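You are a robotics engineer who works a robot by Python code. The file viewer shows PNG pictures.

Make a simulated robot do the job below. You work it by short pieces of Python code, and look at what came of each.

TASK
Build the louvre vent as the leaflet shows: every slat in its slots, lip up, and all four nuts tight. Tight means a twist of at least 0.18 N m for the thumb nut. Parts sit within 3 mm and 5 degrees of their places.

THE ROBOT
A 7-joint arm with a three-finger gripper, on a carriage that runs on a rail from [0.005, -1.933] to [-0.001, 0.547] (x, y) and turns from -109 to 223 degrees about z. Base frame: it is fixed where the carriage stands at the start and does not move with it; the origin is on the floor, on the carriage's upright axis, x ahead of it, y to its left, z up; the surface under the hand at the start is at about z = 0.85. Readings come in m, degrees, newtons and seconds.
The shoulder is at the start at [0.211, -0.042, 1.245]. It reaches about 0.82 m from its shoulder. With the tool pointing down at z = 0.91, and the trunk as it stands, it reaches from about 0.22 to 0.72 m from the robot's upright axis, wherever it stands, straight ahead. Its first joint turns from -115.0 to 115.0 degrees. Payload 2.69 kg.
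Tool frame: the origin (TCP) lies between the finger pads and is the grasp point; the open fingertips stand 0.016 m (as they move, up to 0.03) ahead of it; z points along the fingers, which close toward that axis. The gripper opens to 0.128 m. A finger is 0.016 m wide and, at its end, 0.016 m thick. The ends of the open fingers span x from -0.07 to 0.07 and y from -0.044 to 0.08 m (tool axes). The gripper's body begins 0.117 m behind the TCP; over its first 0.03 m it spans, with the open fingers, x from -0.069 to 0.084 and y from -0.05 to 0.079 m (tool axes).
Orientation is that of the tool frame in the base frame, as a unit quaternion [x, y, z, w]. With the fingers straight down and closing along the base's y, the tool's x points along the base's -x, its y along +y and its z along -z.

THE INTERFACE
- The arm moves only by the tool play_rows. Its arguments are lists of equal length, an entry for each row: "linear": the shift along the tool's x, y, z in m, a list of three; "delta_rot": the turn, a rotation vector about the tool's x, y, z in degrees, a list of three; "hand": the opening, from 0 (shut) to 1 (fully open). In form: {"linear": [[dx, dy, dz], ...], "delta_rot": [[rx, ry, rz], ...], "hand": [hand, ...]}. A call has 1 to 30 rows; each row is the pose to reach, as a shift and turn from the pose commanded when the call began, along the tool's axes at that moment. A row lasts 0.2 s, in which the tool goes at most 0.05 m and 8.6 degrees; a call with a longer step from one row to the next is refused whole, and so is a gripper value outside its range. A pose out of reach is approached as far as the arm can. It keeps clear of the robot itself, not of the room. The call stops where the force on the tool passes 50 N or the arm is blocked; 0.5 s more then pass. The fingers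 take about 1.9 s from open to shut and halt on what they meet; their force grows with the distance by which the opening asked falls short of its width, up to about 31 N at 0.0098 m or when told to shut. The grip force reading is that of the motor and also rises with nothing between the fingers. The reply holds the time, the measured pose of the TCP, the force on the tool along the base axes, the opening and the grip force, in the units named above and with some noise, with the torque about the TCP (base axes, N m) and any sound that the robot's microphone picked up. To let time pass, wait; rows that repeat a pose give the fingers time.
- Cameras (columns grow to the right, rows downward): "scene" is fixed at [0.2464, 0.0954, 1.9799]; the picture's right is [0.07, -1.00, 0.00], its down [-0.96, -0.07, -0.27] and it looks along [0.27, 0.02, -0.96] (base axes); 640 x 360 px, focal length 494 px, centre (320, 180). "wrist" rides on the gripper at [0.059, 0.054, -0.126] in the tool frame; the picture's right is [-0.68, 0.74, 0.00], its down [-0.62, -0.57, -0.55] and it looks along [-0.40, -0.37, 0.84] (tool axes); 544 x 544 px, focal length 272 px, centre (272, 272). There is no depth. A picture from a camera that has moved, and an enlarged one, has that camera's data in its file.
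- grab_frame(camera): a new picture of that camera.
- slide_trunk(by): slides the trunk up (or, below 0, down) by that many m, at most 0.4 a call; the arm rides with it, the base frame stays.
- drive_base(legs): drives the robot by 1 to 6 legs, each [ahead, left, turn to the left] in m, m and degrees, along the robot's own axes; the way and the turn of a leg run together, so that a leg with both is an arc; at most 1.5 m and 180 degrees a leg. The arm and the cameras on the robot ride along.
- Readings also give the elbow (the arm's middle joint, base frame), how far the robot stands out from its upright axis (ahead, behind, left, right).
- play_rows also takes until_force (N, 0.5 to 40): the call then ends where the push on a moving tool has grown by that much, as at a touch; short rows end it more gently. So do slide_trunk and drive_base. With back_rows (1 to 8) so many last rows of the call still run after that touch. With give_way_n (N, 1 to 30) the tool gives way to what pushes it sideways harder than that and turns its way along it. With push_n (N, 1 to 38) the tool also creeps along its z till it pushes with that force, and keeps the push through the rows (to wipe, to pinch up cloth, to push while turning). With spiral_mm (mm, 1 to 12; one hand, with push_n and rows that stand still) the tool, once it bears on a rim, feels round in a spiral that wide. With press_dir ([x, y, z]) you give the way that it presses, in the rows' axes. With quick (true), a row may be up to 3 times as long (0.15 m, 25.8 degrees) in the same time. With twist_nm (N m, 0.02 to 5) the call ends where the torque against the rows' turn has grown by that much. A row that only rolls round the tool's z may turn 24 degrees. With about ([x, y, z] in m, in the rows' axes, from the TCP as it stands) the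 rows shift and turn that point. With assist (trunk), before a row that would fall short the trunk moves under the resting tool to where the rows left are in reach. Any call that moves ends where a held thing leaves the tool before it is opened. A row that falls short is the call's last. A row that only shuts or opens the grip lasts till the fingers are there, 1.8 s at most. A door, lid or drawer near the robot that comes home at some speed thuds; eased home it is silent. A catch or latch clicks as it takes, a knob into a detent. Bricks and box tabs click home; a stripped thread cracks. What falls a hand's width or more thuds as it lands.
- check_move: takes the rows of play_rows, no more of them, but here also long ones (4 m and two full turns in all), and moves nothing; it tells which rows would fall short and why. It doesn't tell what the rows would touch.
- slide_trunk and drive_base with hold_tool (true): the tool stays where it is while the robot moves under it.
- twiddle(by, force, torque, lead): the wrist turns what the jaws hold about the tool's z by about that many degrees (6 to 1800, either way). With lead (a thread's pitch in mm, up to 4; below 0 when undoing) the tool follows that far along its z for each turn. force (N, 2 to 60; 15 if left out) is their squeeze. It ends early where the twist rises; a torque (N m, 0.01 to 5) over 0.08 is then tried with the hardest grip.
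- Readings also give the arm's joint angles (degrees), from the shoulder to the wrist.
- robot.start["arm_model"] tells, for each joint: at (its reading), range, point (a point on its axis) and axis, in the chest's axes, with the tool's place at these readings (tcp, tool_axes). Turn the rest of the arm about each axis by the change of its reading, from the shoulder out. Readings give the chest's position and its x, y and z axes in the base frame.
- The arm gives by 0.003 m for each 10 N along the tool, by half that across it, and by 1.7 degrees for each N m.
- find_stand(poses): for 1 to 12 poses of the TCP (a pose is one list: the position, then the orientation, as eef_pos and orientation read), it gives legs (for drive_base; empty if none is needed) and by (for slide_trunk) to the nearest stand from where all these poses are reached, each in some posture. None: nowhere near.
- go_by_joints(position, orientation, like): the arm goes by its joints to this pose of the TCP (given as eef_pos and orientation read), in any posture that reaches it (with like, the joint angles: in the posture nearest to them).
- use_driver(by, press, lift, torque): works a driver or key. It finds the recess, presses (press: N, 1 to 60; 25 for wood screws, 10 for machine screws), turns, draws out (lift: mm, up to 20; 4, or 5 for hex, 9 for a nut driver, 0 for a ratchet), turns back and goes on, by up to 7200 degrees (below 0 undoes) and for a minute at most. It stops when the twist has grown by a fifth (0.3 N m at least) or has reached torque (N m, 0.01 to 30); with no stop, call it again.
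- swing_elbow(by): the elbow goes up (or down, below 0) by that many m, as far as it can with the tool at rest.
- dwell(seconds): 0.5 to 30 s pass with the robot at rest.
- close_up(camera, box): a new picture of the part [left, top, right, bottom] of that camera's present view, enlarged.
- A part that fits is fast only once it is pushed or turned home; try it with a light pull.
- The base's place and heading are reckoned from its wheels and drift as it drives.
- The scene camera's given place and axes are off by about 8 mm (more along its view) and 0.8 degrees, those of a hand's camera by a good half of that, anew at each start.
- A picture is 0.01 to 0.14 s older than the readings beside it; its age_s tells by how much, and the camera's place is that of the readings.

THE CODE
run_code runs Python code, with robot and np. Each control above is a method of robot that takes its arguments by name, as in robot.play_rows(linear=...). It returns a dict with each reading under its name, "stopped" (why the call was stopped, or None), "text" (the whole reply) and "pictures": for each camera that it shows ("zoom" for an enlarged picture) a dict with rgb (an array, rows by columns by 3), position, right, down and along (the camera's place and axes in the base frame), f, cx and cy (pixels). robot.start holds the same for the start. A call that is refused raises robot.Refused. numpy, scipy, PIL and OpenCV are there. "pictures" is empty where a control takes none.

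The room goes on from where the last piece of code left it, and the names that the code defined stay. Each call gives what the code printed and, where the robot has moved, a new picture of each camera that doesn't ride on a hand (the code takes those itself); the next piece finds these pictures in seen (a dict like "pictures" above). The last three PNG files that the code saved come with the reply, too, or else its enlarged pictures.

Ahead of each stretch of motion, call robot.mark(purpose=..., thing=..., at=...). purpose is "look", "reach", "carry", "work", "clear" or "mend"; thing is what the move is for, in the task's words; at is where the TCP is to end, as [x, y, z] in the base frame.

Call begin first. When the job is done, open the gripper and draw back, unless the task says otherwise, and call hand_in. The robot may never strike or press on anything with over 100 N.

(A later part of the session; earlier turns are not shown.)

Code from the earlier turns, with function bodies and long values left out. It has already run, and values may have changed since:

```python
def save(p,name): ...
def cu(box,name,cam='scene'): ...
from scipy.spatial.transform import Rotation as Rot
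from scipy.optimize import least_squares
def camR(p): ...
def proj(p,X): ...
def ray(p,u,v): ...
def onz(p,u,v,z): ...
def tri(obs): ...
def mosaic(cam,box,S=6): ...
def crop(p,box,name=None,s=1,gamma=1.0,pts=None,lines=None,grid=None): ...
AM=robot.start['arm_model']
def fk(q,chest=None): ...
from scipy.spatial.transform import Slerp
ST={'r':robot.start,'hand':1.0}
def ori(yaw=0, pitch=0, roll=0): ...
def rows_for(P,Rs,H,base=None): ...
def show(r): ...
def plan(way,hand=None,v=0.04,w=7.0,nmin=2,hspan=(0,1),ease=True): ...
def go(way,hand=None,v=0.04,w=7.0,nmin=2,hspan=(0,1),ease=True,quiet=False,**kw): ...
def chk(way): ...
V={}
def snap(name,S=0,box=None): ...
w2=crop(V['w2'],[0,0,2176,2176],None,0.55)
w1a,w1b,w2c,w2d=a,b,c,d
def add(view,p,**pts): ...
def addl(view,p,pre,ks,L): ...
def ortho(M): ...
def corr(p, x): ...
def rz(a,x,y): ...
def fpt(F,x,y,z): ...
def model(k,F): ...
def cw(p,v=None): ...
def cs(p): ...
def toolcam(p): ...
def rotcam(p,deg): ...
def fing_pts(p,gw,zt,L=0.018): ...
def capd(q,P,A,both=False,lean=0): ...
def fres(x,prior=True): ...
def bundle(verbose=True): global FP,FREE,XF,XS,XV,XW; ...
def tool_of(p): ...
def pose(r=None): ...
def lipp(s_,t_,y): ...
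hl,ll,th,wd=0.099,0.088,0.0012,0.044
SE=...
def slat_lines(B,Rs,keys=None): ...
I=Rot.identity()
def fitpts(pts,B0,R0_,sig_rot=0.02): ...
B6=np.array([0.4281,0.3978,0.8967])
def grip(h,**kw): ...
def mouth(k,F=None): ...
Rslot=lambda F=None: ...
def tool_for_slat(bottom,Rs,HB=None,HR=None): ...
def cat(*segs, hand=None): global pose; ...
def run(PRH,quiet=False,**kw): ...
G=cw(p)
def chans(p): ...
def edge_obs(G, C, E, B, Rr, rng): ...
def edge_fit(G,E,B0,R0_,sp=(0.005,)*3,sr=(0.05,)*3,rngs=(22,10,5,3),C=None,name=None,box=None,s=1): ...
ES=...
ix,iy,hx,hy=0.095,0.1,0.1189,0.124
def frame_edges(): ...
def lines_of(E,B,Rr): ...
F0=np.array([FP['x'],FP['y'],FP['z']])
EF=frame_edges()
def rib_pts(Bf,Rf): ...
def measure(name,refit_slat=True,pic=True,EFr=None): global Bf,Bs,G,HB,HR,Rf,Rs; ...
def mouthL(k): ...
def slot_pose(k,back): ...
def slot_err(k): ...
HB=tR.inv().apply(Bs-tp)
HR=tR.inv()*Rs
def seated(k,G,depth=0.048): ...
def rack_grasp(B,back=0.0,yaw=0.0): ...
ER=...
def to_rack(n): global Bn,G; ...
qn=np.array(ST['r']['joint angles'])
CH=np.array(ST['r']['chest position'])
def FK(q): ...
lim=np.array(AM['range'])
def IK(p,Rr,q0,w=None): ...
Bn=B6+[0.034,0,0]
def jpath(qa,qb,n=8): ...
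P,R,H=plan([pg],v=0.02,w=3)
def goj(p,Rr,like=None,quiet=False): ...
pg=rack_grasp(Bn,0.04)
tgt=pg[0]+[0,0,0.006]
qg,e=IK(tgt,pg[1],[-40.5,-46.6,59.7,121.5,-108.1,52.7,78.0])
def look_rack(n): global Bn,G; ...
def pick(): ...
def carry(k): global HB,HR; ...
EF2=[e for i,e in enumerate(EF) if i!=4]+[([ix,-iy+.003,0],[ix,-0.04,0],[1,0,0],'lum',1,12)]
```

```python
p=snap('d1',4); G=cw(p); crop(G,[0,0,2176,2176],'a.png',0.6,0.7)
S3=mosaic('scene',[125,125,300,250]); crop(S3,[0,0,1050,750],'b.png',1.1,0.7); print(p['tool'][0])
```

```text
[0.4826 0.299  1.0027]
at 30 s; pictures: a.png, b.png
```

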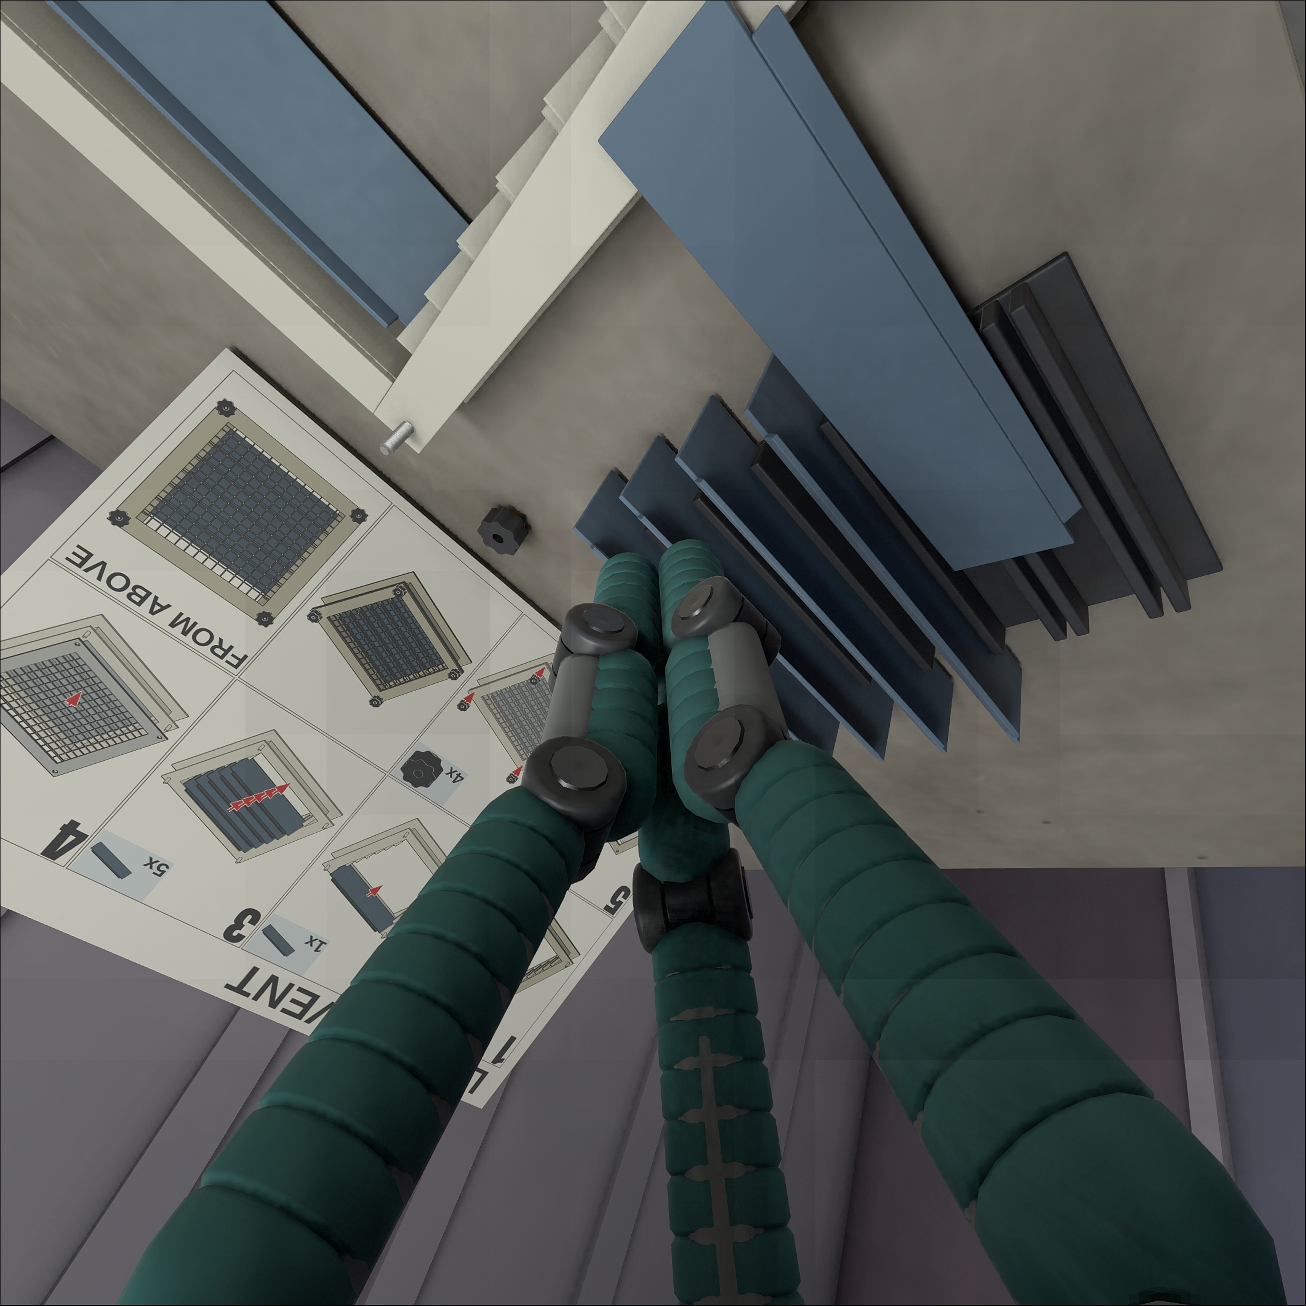

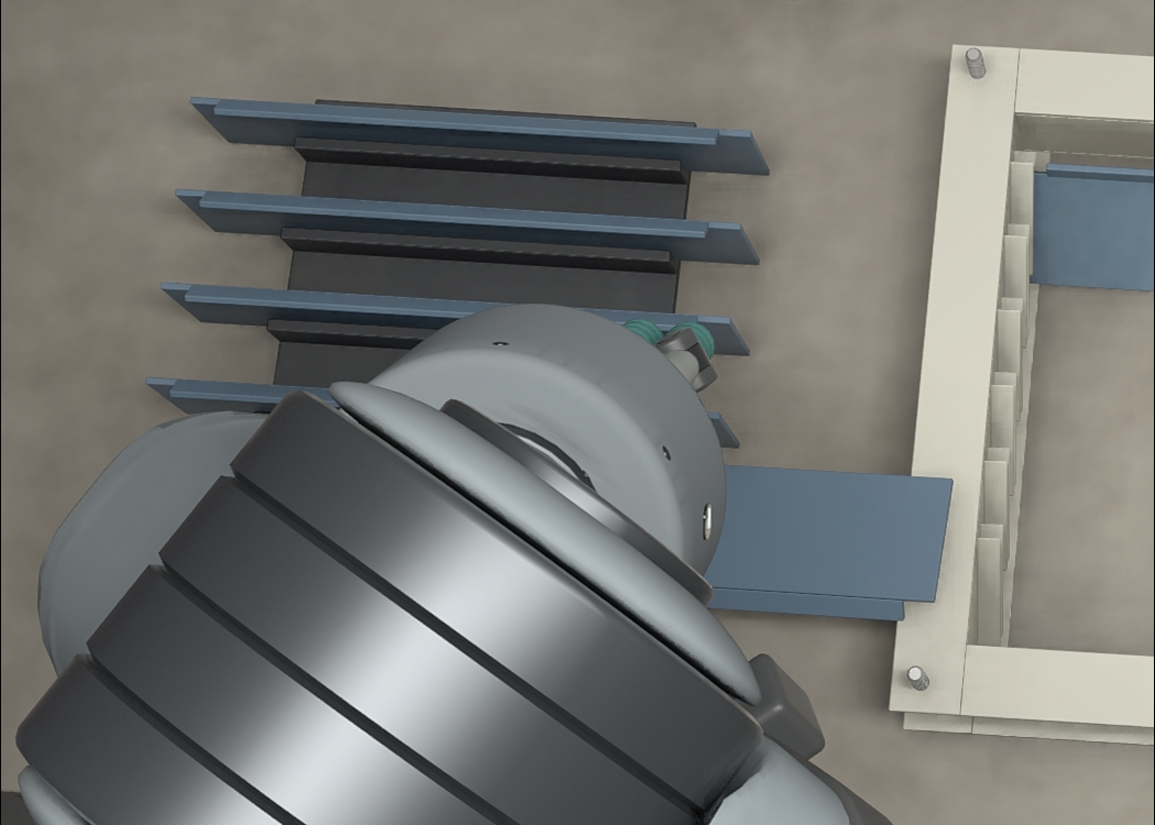

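```python
d1=cw(crop(V['d1'],[0,0,2176,2176],None,0.6)); s3=cs(crop(S3,[0,0,1050,750],None,1.1))
# back face up: plate up = -x, back (+X) = +z
Rd0=Rot.from_matrix(np.array([[0,0,1],[0,1,0],[-1,0,0]]).T)
ptsd=[(d1,(598,140),[th,-hl,-wd]),(d1,(955,571),[th,hl,-wd]),(d1,(1074,541),[th,hl,0]),(d1,(778,6),lipp(0.008,-th,-ll)),(d1,(1081,508),lipp(0.008,-th,ll)),
      (s3,(952,479),[th,-hl,-wd]),(s3,(934,602),[th,-hl,0]),(s3,(902,619),lipp(0.008,-th,-ll))]
def resd(x): return np.concatenate([proj(p,x[:3]+(Rot.from_rotvec(x[3:])*Rd0).apply(np.array(X,float)))[0]-uv for p,uv,X in ptsd])
s=least_squares(resd,[0.45,0.318,0.885,0,0,0],x_scale=0.001); Bd=s.x[:3]; Rd=Rot.from_rotvec(s.x[3:])*Rd0
print(Bd,np.degrees(s.x[3:]),s.fun); print(Rd.as_matrix())
for n,X in dict(botR=[-th,-hl,-wd],botL=[-th,hl,-wd],tipR=lipp(.008,th,-ll),tipM=lipp(.008,th,0),tipL=lipp(.008,th,ll),topR=[-th,-hl,0],topL=[-th,hl,0]).items(): print(n,Bd+Rd.apply(X))
# rack and table edge
g1=cw(crop(V['g1'],[0,0,2176,2176],None,0.55))
print('rack base NR',tri([(g1,568,178),(cw(w2d,'w2'),493,53)]),'rail top near R',tri([(g1,517,242),(cw(w2d,'w2'),472,163)]), 'rack NL',tri([(g1,829,516),(cw(w2d,'w2'),1112,402)]))
print('table edge',[onz(g1,*uv,0.8495) for uv in [(695,10),(890,330),(1190,835)]],[onz(cw(w2),*uv,0.8495) for uv in [(612,0),(1190,378)]])
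# finger knuckles (symmetric triangulation), opening 25 mm
fa=toolcam(crop(V['w2'],[700,780,1500,1700],None,1.2))
for uv in [(645,182),(729,437)]:
    d=ray(fa,*uv); o=fa['position']
    for xo in (0.009,0.011): print(uv,o+d*(xo-o[0])/d[0])
crop(cs(mosaic('scene',[120,160,260,260])),[0,0,840,600],'a.png',1,0.7)
sx=cs(robot.start['pictures']['scene']); print(onz(sx,55,240,.8495),onz(sx,578,273,.8495),onz(sx,105,8,.8495),onz(sx,563,30,.8495))
```

```text
[0.4388 0.3165 0.8854] [-8.4788  7.7419 -2.2329] [ 0.3611  3.1419 -1.2467 -1.8178 -1.2696  2.4951  0.3391  0.2509  1.8773 -0.8926  2.0125  0.2878  0.3055 -0.7457  2.0117  4.1426]
[[ 0.1371  0.0287 -0.9901]
 [ 0.1443  0.9883  0.0487]
 [ 0.98   -0.1496  0.1313]]
botR [0.4794 0.2163 0.8933]
botL [0.485  0.412  0.8637]
tipR [0.4306 0.2288 0.8929]
tipM [0.4331 0.3157 0.8797]
tipL [0.4357 0.4027 0.8665]
topR [0.4358 0.2184 0.8991]
topL [0.4415 0.4141 0.8695]
rack base NR (array([0.4107, 0.3279, 0.8508]), [np.float64(2.0510921480763464e-05), np.float64(2.0510921480812396e-05)]) rail top near R (array([0.4226, 0.3287, 0.8684]), [np.float64(0.00018288573318223414), np.float64(0.00018288573318204379)]) rack NL (array([0.4103, 0.4659, 0.8531]), [np.float64(0.00024100874758349052), np.float64(0.00024100874758345916)])
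table edge [array([0.3578, 0.3275, 0.8495]), array([0.3579, 0.4085, 0.8495]), array([0.3615, 0.6975, 0.8495])] [array([0.3575, 0.1787, 0.8495]), array([0.3574, 0.4627, 0.8495])]
(645, 182) [ 0.009   0.0278 -0.0117]
(645, 182) [ 0.011   0.0287 -0.0162]
(729, 437) [ 0.009   0.0288 -0.0533]
(729, 437) [ 0.011   0.0297 -0.0561]
[0.3583 0.7046 0.8495] [ 0.361  -0.4903  0.8495] [0.9664 0.696  0.8495] [ 0.9804 -0.4935  0.8495]
at 30 s; pictures: a.png
```

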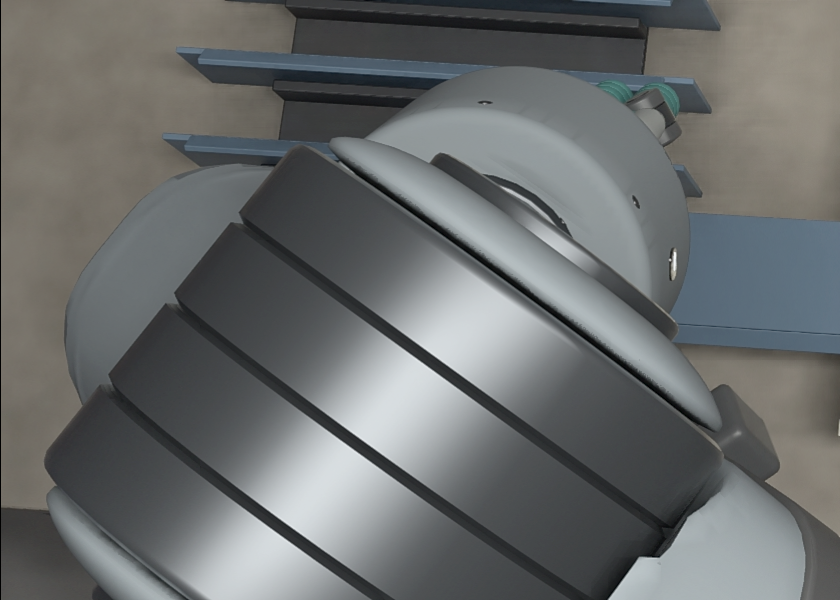

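```python
Mt=np.array([[0,-1,0],[-1,0,0],[0,0,-1]],float).T   # tool axes in slat axes for a straight plate grip
def grip_R(Rs_,delta): return Rs_*Rot.from_euler('y',-delta,degrees=True)*Rot.from_matrix(Mt)
print((grip_R(I,45).inv()*ori(90,45)).magnitude())
def rec_pose(back=0.0):
    Rg=grip_R(Rd,-5); tip=Bd+Rd.apply(lipp(0.008,th,-0.015))
    return tip-Rg.apply([0,0.0088,0.0245-0.016+back]),Rg
def hand_pts(p,Rr,w):
    r_=w/2+0.008; out=[]
    for ang in (90,-30,210):
        c_,s_=np.cos(np.radians(ang)),np.sin(np.radians(ang))
        for dr,z,rad in ((0,0.024,0.008),(0,0.005,0.008),(0.007,-0.012,0.0095),(0,-0.035,0.009),(0.008,-0.053,0.011),(0.004,-0.085,0.011)):
            out.append(np.r_[p+Rr.apply([(r_+dr)*c_,(r_+dr)*s_,z]),rad])
    out.append(np.r_[p+Rr.apply([0.059,0.054,-0.135]),0.028])
    return np.array(out)
g_=rec_pose(); print(g_[0],g_[1].as_matrix()); print(hand_pts(*g_,0.032)[[0,1,2,3,4,5,18]])
pre=rec_pose(0.035); print(pre[0])
print(IK(*g_,ST['r']['joint angles']))
p0,r0=pose()
sl_=Slerp([0,1],Rot.concatenate([r0,pre[1]]))
way=[([0.425,0.298,0.975],sl_(0.5)),(pre[0]+[-0.006,0,0.022],sl_(0.92)),pre]
P,R,H=plan(way,hand=0.25,v=0.03,w=4.5); print(len(P),robot.check_move(**rows_for(P,R,H))['text'])
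for a_,b_ in zip(P,R):
    hp=hand_pts(a_,b_,0.032); k=hp[:,0]+hp[:,3]>0.358; print(a_,'low over table',(hp[k,2]-hp[k,3]).min().round(4),'tip',hp[0,:3],'cam',hp[-1,:3])
```

```text
1.3877787807814457e-16
[0.4264 0.3027 0.8923] [[-0.0287 -0.2228  0.9744]
 [-0.9883 -0.1395 -0.0611]
 [ 0.1496 -0.9648 -0.2162]]
[[0.4444 0.2979 0.8639 0.008 ]
 [0.4259 0.299  0.868  0.008 ]
 [0.4078 0.2991 0.865  0.0095]
 [0.3869 0.3015 0.8767 0.009 ]
 [0.3676 0.3014 0.8729 0.011 ]
 [0.3373 0.304  0.8836 0.011 ]
 [0.2811 0.2451 0.8782 0.028 ]]
[0.3923 0.3048 0.8998]
(array([ -38.4838,  -59.4075,   98.7145,  102.4499, -109.7606,   88.3428,   76.8372]), np.float64(0.00038279573088012027))
13 every row is in reach
[0.4786 0.2988 1.0021] low over table 0.9614 tip [0.4696 0.2985 0.9694] cam [0.365  0.2404 1.0932]
[0.4703 0.2985 1.0001] low over table 0.9589 tip [0.4632 0.2979 0.9669] cam [0.3518 0.2406 1.0851]
[0.4595 0.2982 0.9962] low over table 0.9545 tip [0.4549 0.2971 0.9625] cam [0.335  0.241  1.0727]
[0.4491 0.2981 0.9911] low over table 0.9492 tip [0.4472 0.2965 0.9572] cam [0.3193 0.2414 1.0586]
[0.4392 0.298  0.9851] low over table 0.9432 tip [0.4398 0.296  0.9512] cam [0.3048 0.2418 1.0433]
[0.4296 0.298  0.9785] low over table 0.9368 tip [0.4328 0.2955 0.9448] cam [0.2913 0.242  1.027 ]
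[0.4201 0.2982 0.9713] low over table 0.93 tip [0.4259 0.2953 0.938 ] cam [0.2787 0.2423 1.01  ]
[0.4094 0.2996 0.9629] low over table 0.9222 tip [0.4177 0.2963 0.9302] cam [0.2655 0.2437 0.9913]
[0.3988 0.3017 0.9526] low over table 0.9127 tip [0.4096 0.298  0.9207] cam [0.2534 0.2456 0.9708]
[0.3905 0.3037 0.9402] low over table 0.9012 tip [0.4037 0.2996 0.9092] cam [0.2443 0.2472 0.9479]
[0.3864 0.3048 0.9252] low over table 0.8874 tip [0.402  0.3003 0.8954] cam [0.2402 0.2478 0.9226]
[0.3891 0.3048 0.9093] low over table 0.8725 tip [0.4063 0.3001 0.8805] cam [0.2434 0.2474 0.8989]
[0.3923 0.3048 0.8998] low over table 0.863 tip [0.4103 0.3    0.8715] cam [0.247  0.2472 0.8858]
at 30 s; pictures: scene
```

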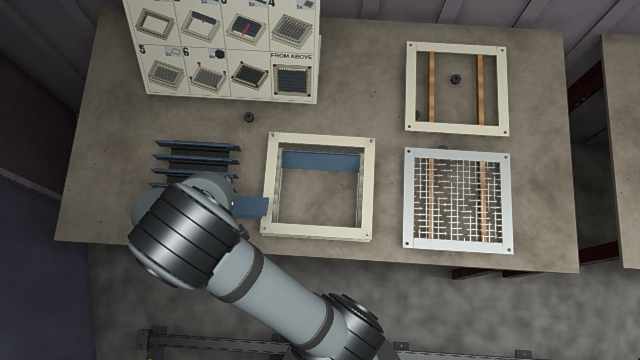

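```python
robot.mark(purpose='mend',thing='slat',at=list(map(float,g_[0])))
r=go(way,hand=0.25,v=0.03,w=4.5)
p=snap('d2',4); G=cw(p); print(p['tool'][0]-pre[0])
allS=lambda B,Rr:[B+Rr.apply(np.array(e,float)) for e in list(SE.values())+[([th,-hl,-wd],[th,hl,-wd]),([th,-hl,0],[th,hl,0])]]
crop(G,[300,100,1700,1500],'a.png',0.9,0.7,lines=allS(Bd,Rd));
```

```text
t 32.9 pos [0.3955 0.3048 0.9016] z [ 0.9731 -0.0632 -0.2214] F [-0.6, 0.5, 0.4] T [0.01, -0.06, 0.0] w 0.0318 gf 0.1 q [-41.6, -62.5, 97.9, 104.0, -102.7, 84.9, 78.4]  
    joints allow a turn about the tool's z of: [120.0, -260.0] | stops so far: 1
[ 0.0012 -0.0005  0.001 ]
at 33 s; pictures: scene, a.png
```

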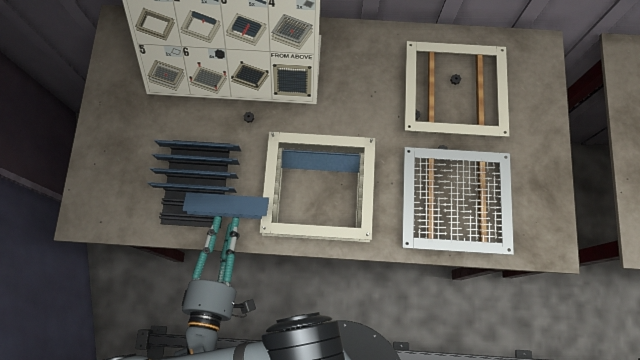

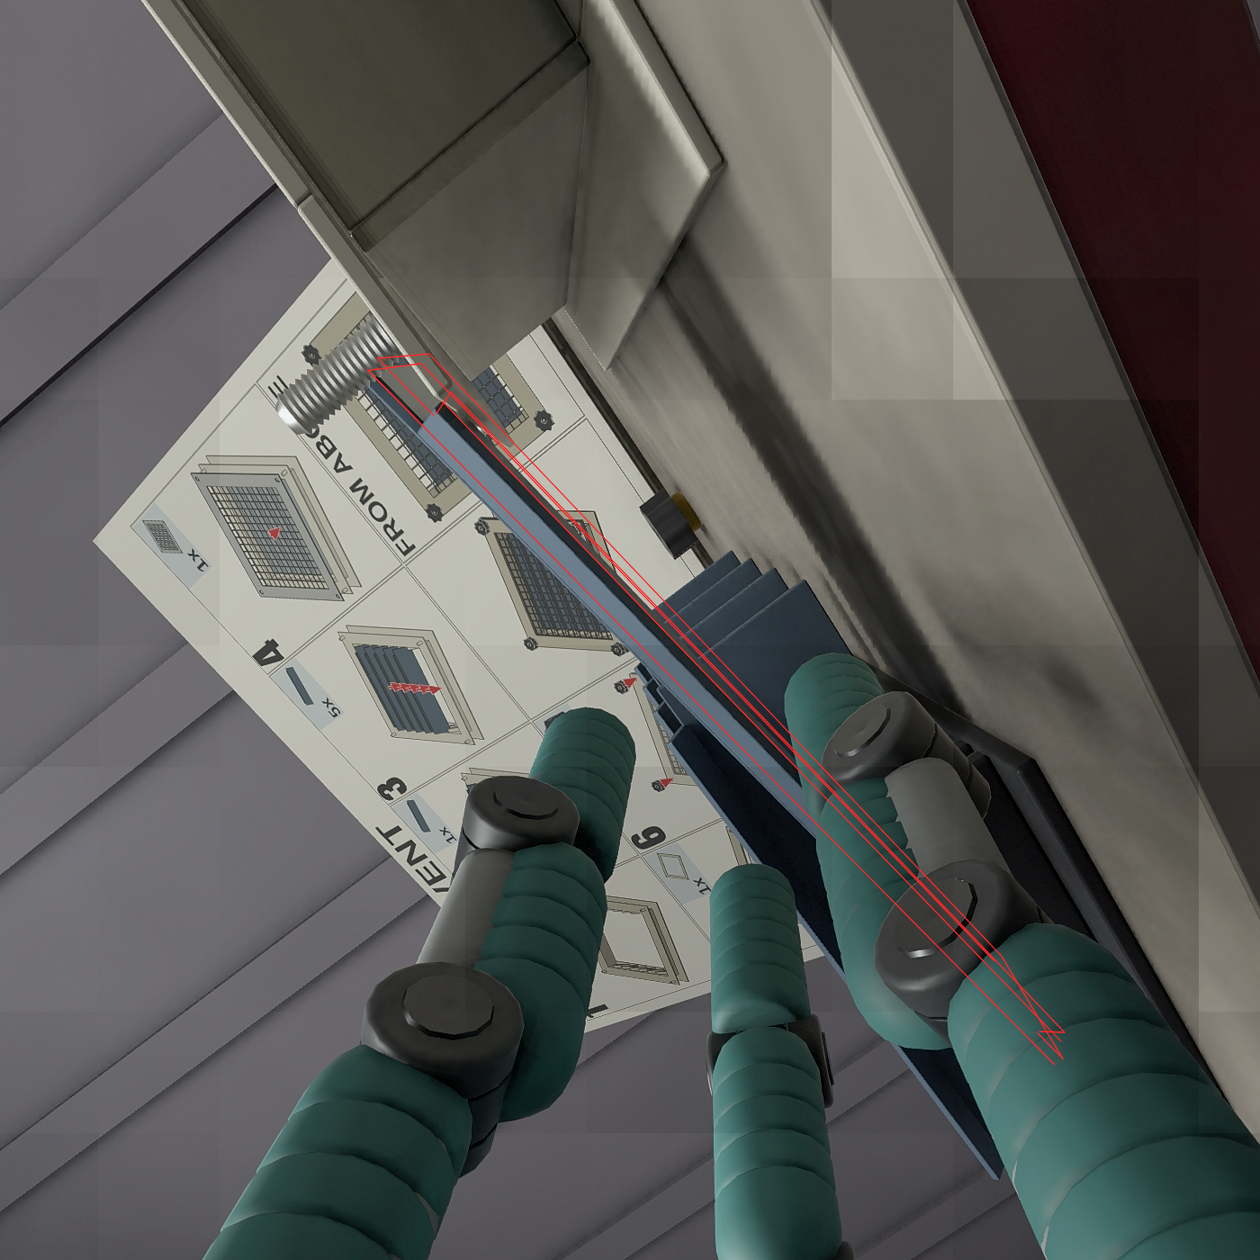

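```python
S4=mosaic('scene',[165,185,285,345]); tp,tR=V['d2']['tool']
s4=cs(crop(S4,[0,0,720,960],None,1.3))
crop(cs(S4),[0,0,720,960],'a.png',1.3,0.75,lines=allS(Bd,Rd),pts=hand_pts(tp,tR,0.032)[:,:3]);
```

```text
at 33 s; pictures: a.png
```

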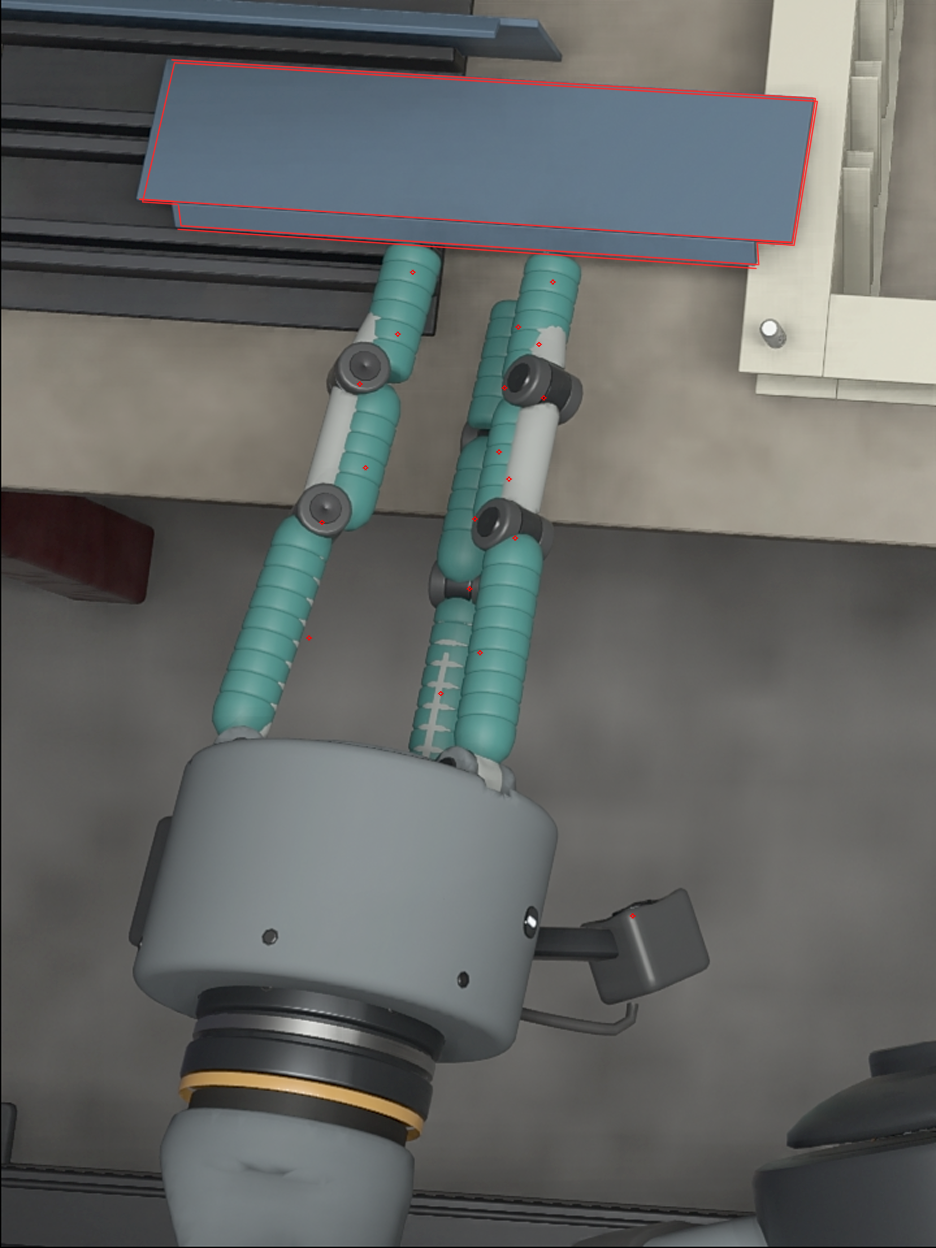

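```python
Bd=Bd+[0.0003,0.001,0.0012]
g_=rec_pose()
r=go([g_],v=0.012,until_force=4)
print((pose()[0]-g_[0])*1000)
p=snap('d3',4); G=cw(p); crop(G,[300,100,1700,1500],'a.png',0.7,0.7,lines=allS(Bd,Rd))
S4=mosaic('scene',[165,185,285,285]); crop(cs(S4),[0,0,720,600],'b.png',1.3,0.75);
```

```text
t 34.7 pos [0.4288 0.3046 0.8948] z [ 0.9748 -0.054  -0.2163] F [0.0, 0.0, 0.2] T [-0.04, -0.04, -0.01] w 0.0318 gf 0.1 q [-36.8, -60.8, 99.4, 101.3, -110.4, 88.7, 76.7]  
    joints allow a turn about the tool's z of: [120.0, -250.0] | stops so far: 1
[ 0.935  -0.1528  0.3659]
at 35 s; pictures: scene, a.png, b.png
```

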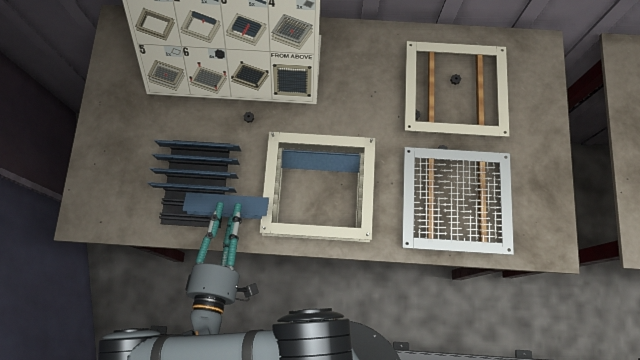

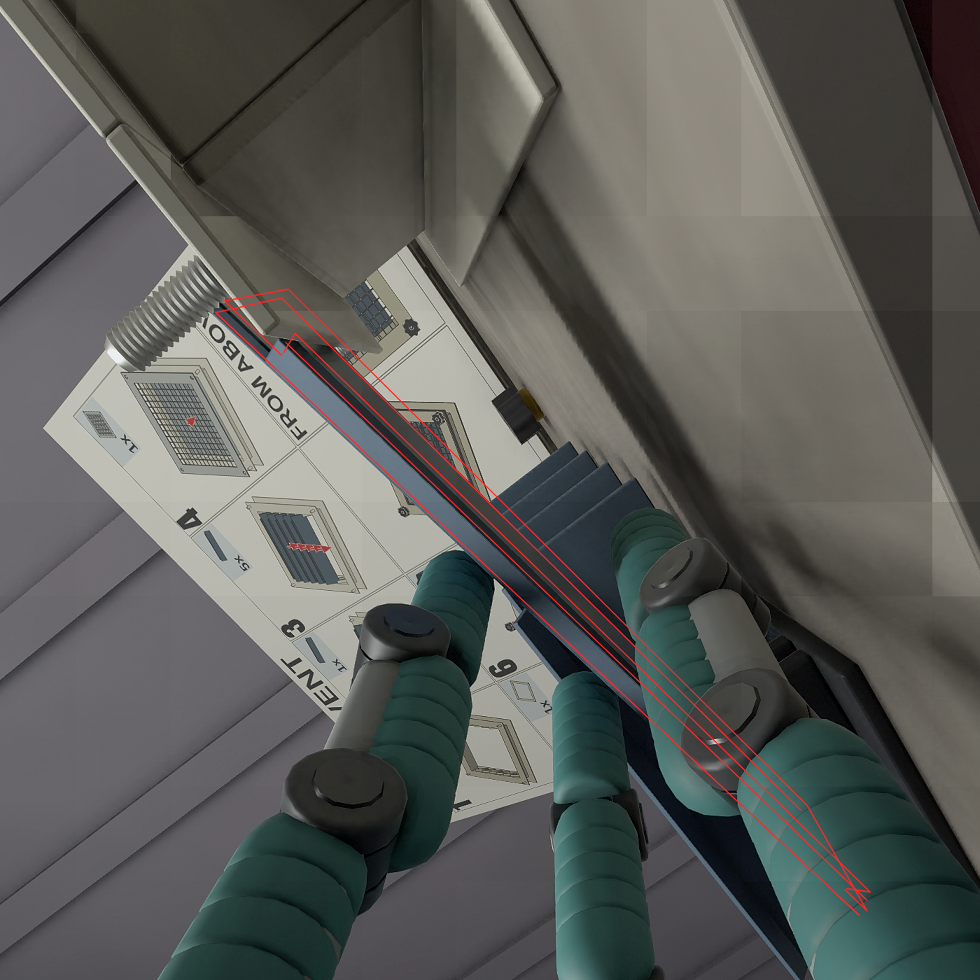

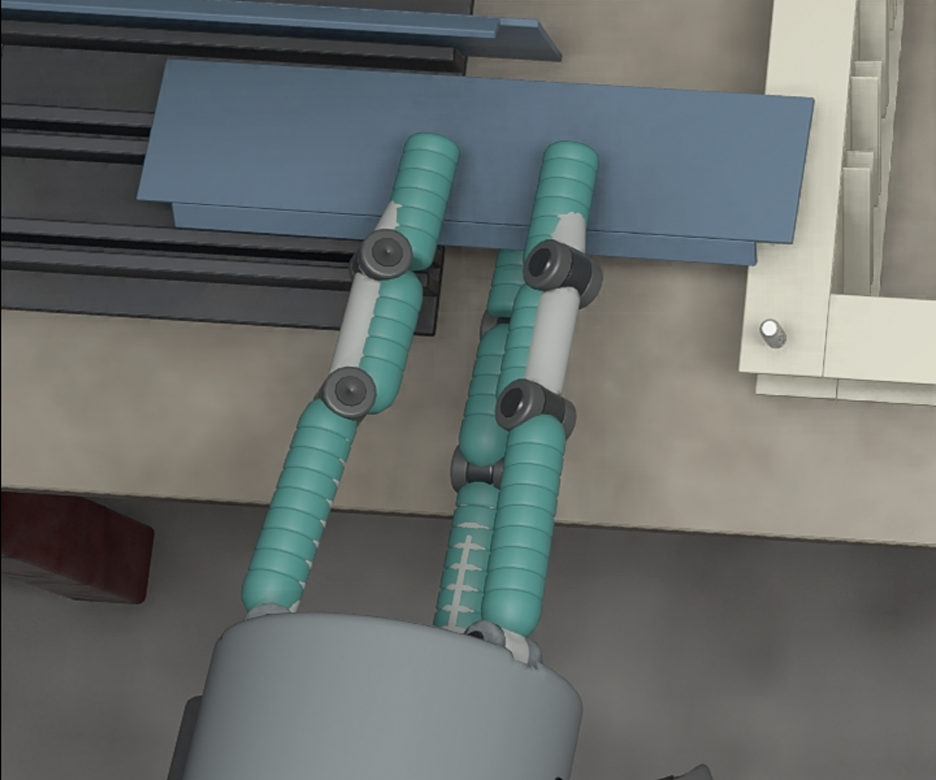

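```python
p0,r0=pose()
Z=[0,0,0.001,0.003,0.007,0.012,0.018,0.026,0.036,0.045]; Hh=[0.18,0.135,0.115,0.09,0.05,0,0,0,0,0]
r=run(([p0+[0,0,z] for z in Z],[r0]*len(Z),Hh,(p0,r0)))
p=snap('d4',4); G=cw(p); tp,tR=p['tool']
HR=grip_R(I,17).inv(); HB=np.array([0,0.0088-0.002,0.0075])-HR.apply(lipp(0.008,th,-0.015))
crop(G,[300,100,1700,1500],'a.png',0.9,0.7,lines=allS(tp+tR.apply(HB),tR*HR));
```

```text
t 37.3 pos [0.4286 0.305  0.9406] z [ 0.9752 -0.0559 -0.2142] F [-0.1, -0.5, -0.9] T [0.01, 0.02, -0.02] w 0.0134 gf 24.6 q [-35.0, -63.2, 90.6, 111.1, -109.8, 88.5, 77.8]  
    joints allow a turn about the tool's z of: [130.0, -250.0] | stops so far: 1
at 37 s; pictures: scene, a.png
```

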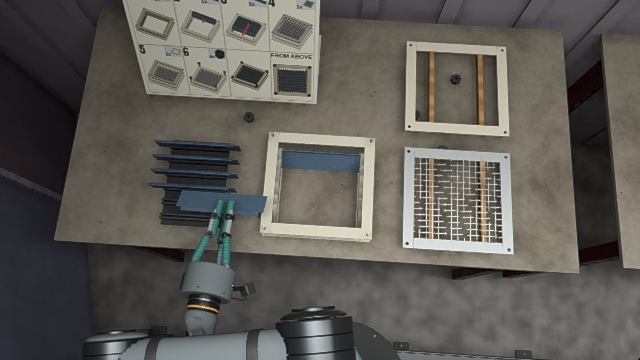

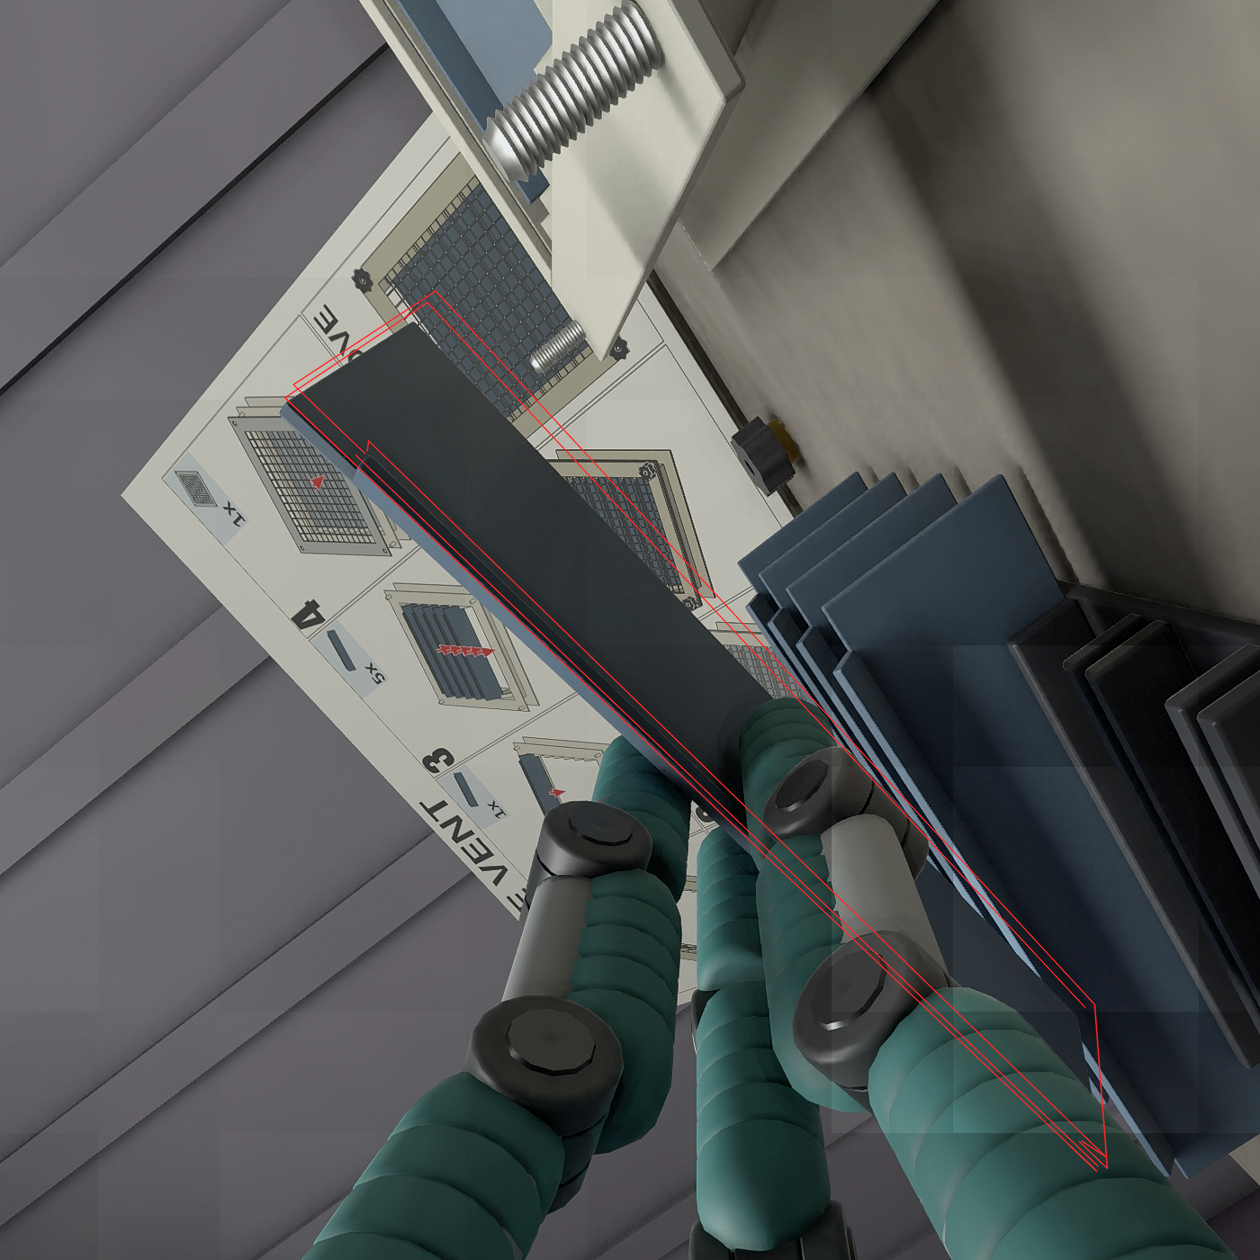

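```python
S5=mosaic('scene',[165,175,285,255]); crop(cs(S5),[0,0,720,480],'b.png',1.6,0.75)
crop(G,[550,400,850,700],'a.png',3.5,0.6); crop(G,[1350,1100,1650,1450],'c.png',3,0.5);
```

```text
at 37 s; pictures: b.png, a.png, c.png
```

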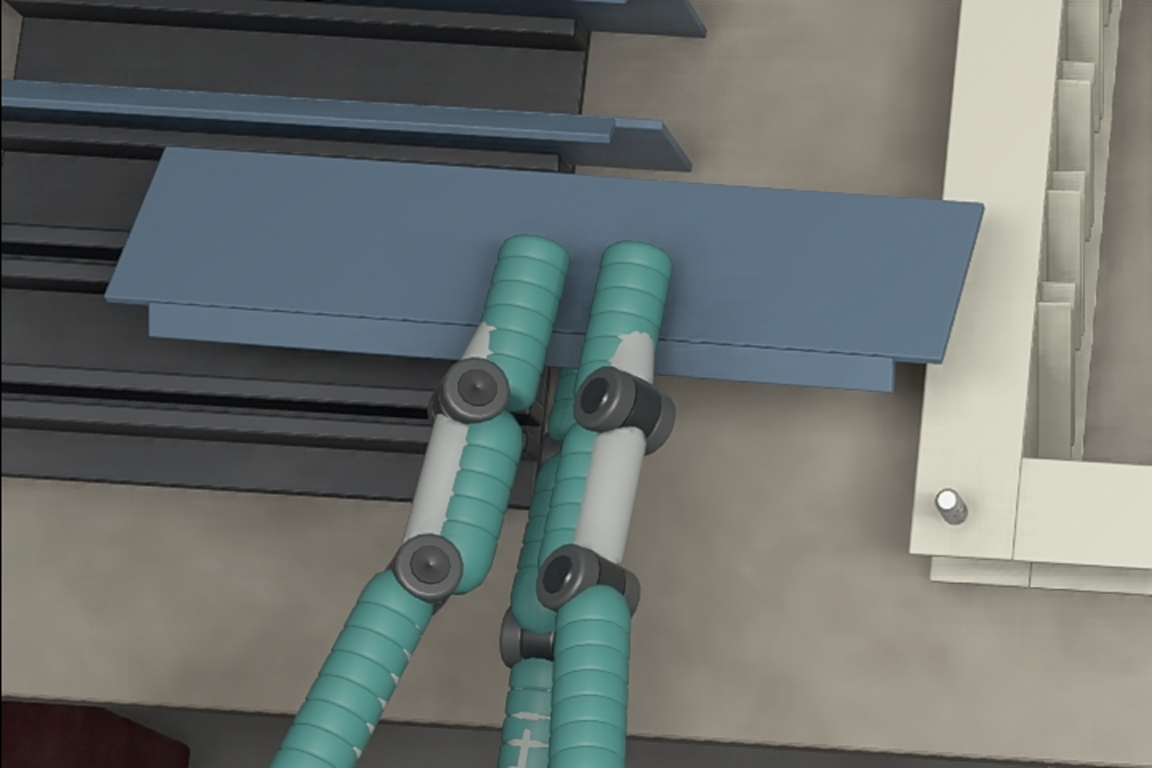

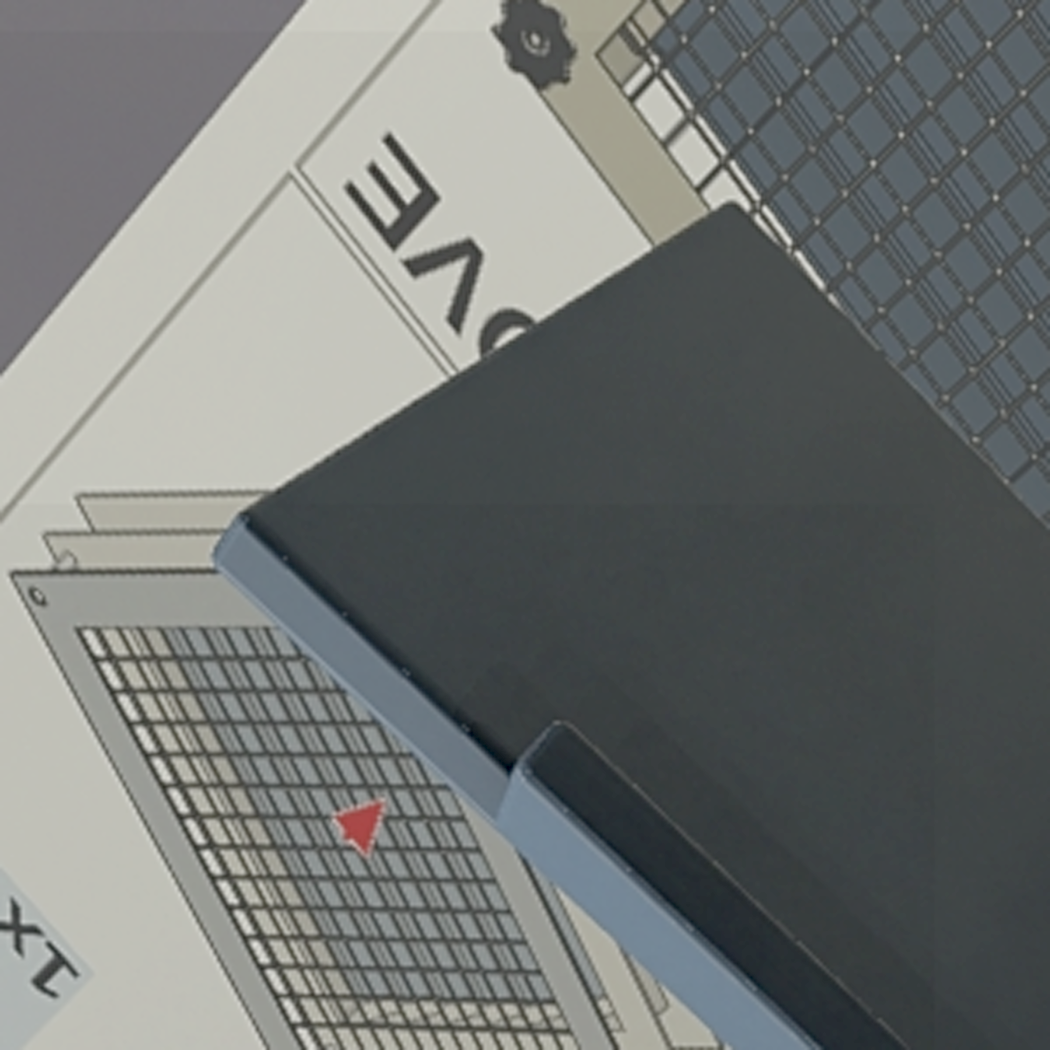

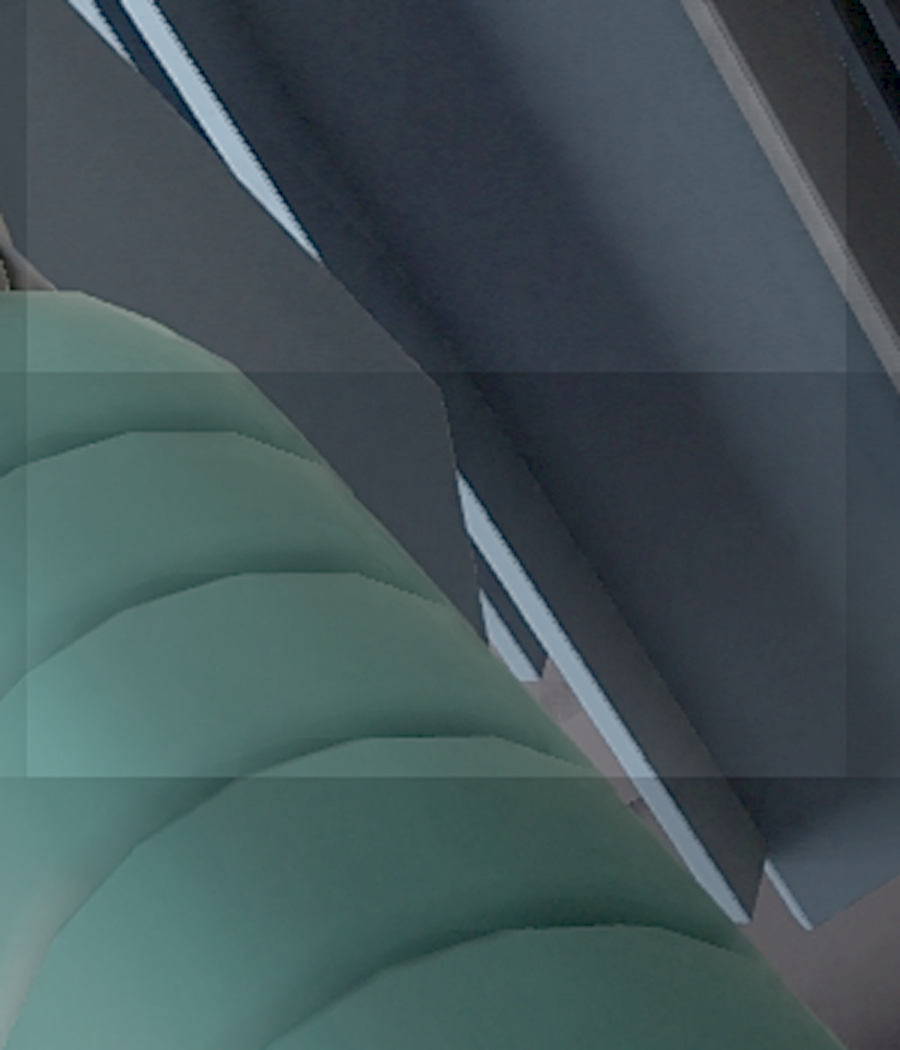

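```python
ha=crop(V['d4'],[550,400,850,700],None,3.5); hc=crop(V['d4'],[1350,1100,1650,1450],None,3)
pts=[(ha,(733,197),[-th,-hl,-wd]),(ha,(241,510),[-th,-hl,0]),(ha,(210,558),[th,-hl,0]),(ha,(562,715),lipp(0.008,th,-ll)),(hc,(441,386),[-th,hl,-wd])]
Bs,Rs,e=fitpts(pts,tp+tR.apply(HB),tR*HR,0.3); print(e)
HB=tR.inv().apply(Bs-tp); HR=tR.inv()*Rs; print(HB,(HR*grip_R(I,0)).as_rotvec(degrees=True))
s5=cs(crop(S5,[0,0,720,480],None,1.6)); print(proj(s5,Bs+Rs.apply([[th,hl,-wd],[th,-hl,-wd],[th,hl,0],[th,-hl,0]])))
Bf,Rf=F0+[0,0.0003,0],Rot.from_euler('z',0.0015)
for k in (3,4,6):
    pre=slot_pose(k,0.020); print(k,pre[0],pre[1].as_matrix()[:,2],IK(*pre,[-4,-8,58,77,-13,70,-90]))
```

```text
[ 0.7096  0.3107  2.7546 -2.887  -3.399   2.7965  0.1018  0.0207 -0.1184 -0.3325 -0.0255 -0.3543  0.0009]
[-0.0162  0.0014  0.0115] [-10.9604   0.8978   0.0347]
[[163.1432 145.9597]
 [980.2882 204.1512]
 [101.1037 298.3155]
 [937.1082 362.7309]]
3 [0.5981 0.0915 0.9416] [-0.5597  0.0148 -0.8286] (array([  -7.3634,   -0.0244,   91.5889,   15.5509,  -41.9407,  130.2575, -129.5692]), np.float64(15.856928423530098))
4 [0.5711 0.0915 0.9416] [-0.5597  0.0148 -0.8286] (array([  -6.2501,   -1.9198,   87.5976,   26.8299,  -37.2641,  123.1542, -125.0961]), np.float64(0.004370537264358697))
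6 [0.5171 0.0914 0.9416] [-0.5597  0.0148 -0.8286] (array([  -2.7675,   -7.5215,   70.2193,   68.3866,  -19.4863,   89.3167, -109.5287]), np.float64(0.0002945064289756489))
at 37 s; pictures: none, as the robot has not moved
```

```python
def simq(P,R,q0):
    q=np.array(q0,float); out=[]
    for a_,b_ in zip(P,R):
        q,e=IK(a_,b_,q,w=[3,3,1,1,1,1,1]); out.append(q)
    return np.array(out)
pre=slot_pose(6,0.022); p0,r0=pose()
way=[([0.44,0.305,0.985],ori(90,58)),([0.49,0.29,1.005],ori(90,22)),([0.525,0.22,1.005],ori(90,-8)),(pre[0]+[0.008,0.012,0.03],ori(90,-31)),pre]
P,R,H=plan(way,v=0.032,w=5); print(len(P)); print(np.round(simq(P,R,ST['r']['joint angles']))[::2])
ck=robot.check_move(**rows_for(P,R,H))['text']; print(ck)
low=[min((a_+b_.apply(HB)+(b_*HR).apply([0,s_*hl,-wd]))[2] for s_ in (1,-1)) for a_,b_ in zip(P,R)]; print(np.round(low,3))
```

```text
25
[[ -35.  -63.   87.  115. -110.   87.   79.]
 [ -33.  -63.   75.  127. -114.   79.   86.]
 [ -29.  -61.   63.  135. -120.   71.   91.]
 [ -25.  -57.   51.  138. -122.   59.   86.]
 [ -20.  -52.   42.  136. -117.   45.   76.]
 [ -16.  -46.   37.  130. -101.   29.   56.]
 [ -14.  -39.   36.  123.  -63.   21.   12.]
 [ -10.  -35.   38.  113.  -23.   28.  -38.]
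 [  -5.  -32.   42.  102.  -10.   43.  -65.]
 [  -2.  -28.   47.   92.   -9.   60.  -81.]
 [   3.  -24.   54.   83.  -12.   74.  -94.]
 [   6.  -21.   65.   69.  -19.   91. -106.]
 [   7.  -20.   71.   65.  -19.   92. -108.]]
every row is in reach
[0.906 0.916 0.928 0.938 0.946 0.948 0.949 0.949 0.95  0.95  0.95  0.95  0.949 0.948 0.948 0.948 0.949 0.95  0.951 0.949 0.945 0.939 0.93  0.914
 0.903]
at 37 s; pictures: scene
```

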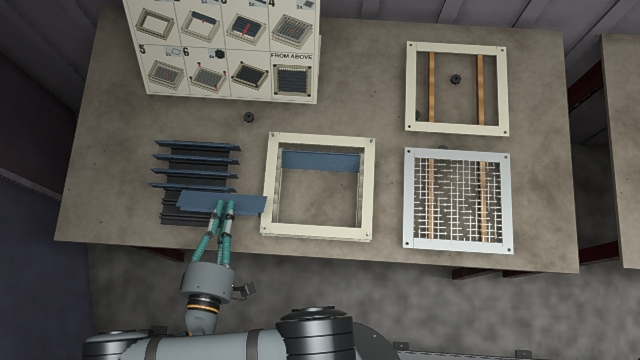

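```python
way=[([0.44,0.305,0.985],ori(90,58,-6)),([0.49,0.29,1.008],ori(90,22,-9)),([0.525,0.22,1.008],ori(90,-8,-5)),(pre[0]+[0.008,0.012,0.03],ori(90,-31)),pre]
P,R,H=plan(way,v=0.03,w=4.8); Q=simq(P,R,ST['r']['joint angles']); print(len(P),Q[:,5].min(),np.abs(np.diff(Q,axis=0)).max(0))
ck=robot.check_move(**rows_for(P,R,H))['text']; print(ck)
robot.mark(purpose='carry',thing='slat',at=list(map(float,slot_pose(6,-0.028)[0])))
if ck.startswith('every'):
    r=go(way,v=0.03,w=4.8)
    ES=ES[:4]+[(lipp(0.0079,-th+.0001,-ll+.003),lipp(0.0079,-th+.0001,-0.045),[-1,0,-1],'blue',1,15)]
    p=snap('i6',4); G=cw(p); tp,tR=p['tool']
    crop(G,[0,0,2176,2176],'a.png',0.6,0.7,lines=allS(tp+tR.apply(HB),tR*HR)+lines_of(EF,Bf,Rf),pts=rib_pts(Bf,Rf));
```

```text
25 35.26118987656753 [ 2.4337  2.7224  7.3884  7.5275 13.7379  8.053  17.3195]
every row is in reach
t 42.8 pos [0.5205 0.0907 0.9437] z [-0.5561  0.0151 -0.831 ] F [0.5, -0.3, -0.4] T [0.0, -0.03, -0.01] w 0.0134 gf 25.2 q [-6.7, -1.7, 71.1, 67.1, -20.8, 89.7, -110.6]  
    joints allow a turn about the tool's z of: [320.0, -60.0] | stops so far: 1
at 43 s; pictures: scene, a.png
```

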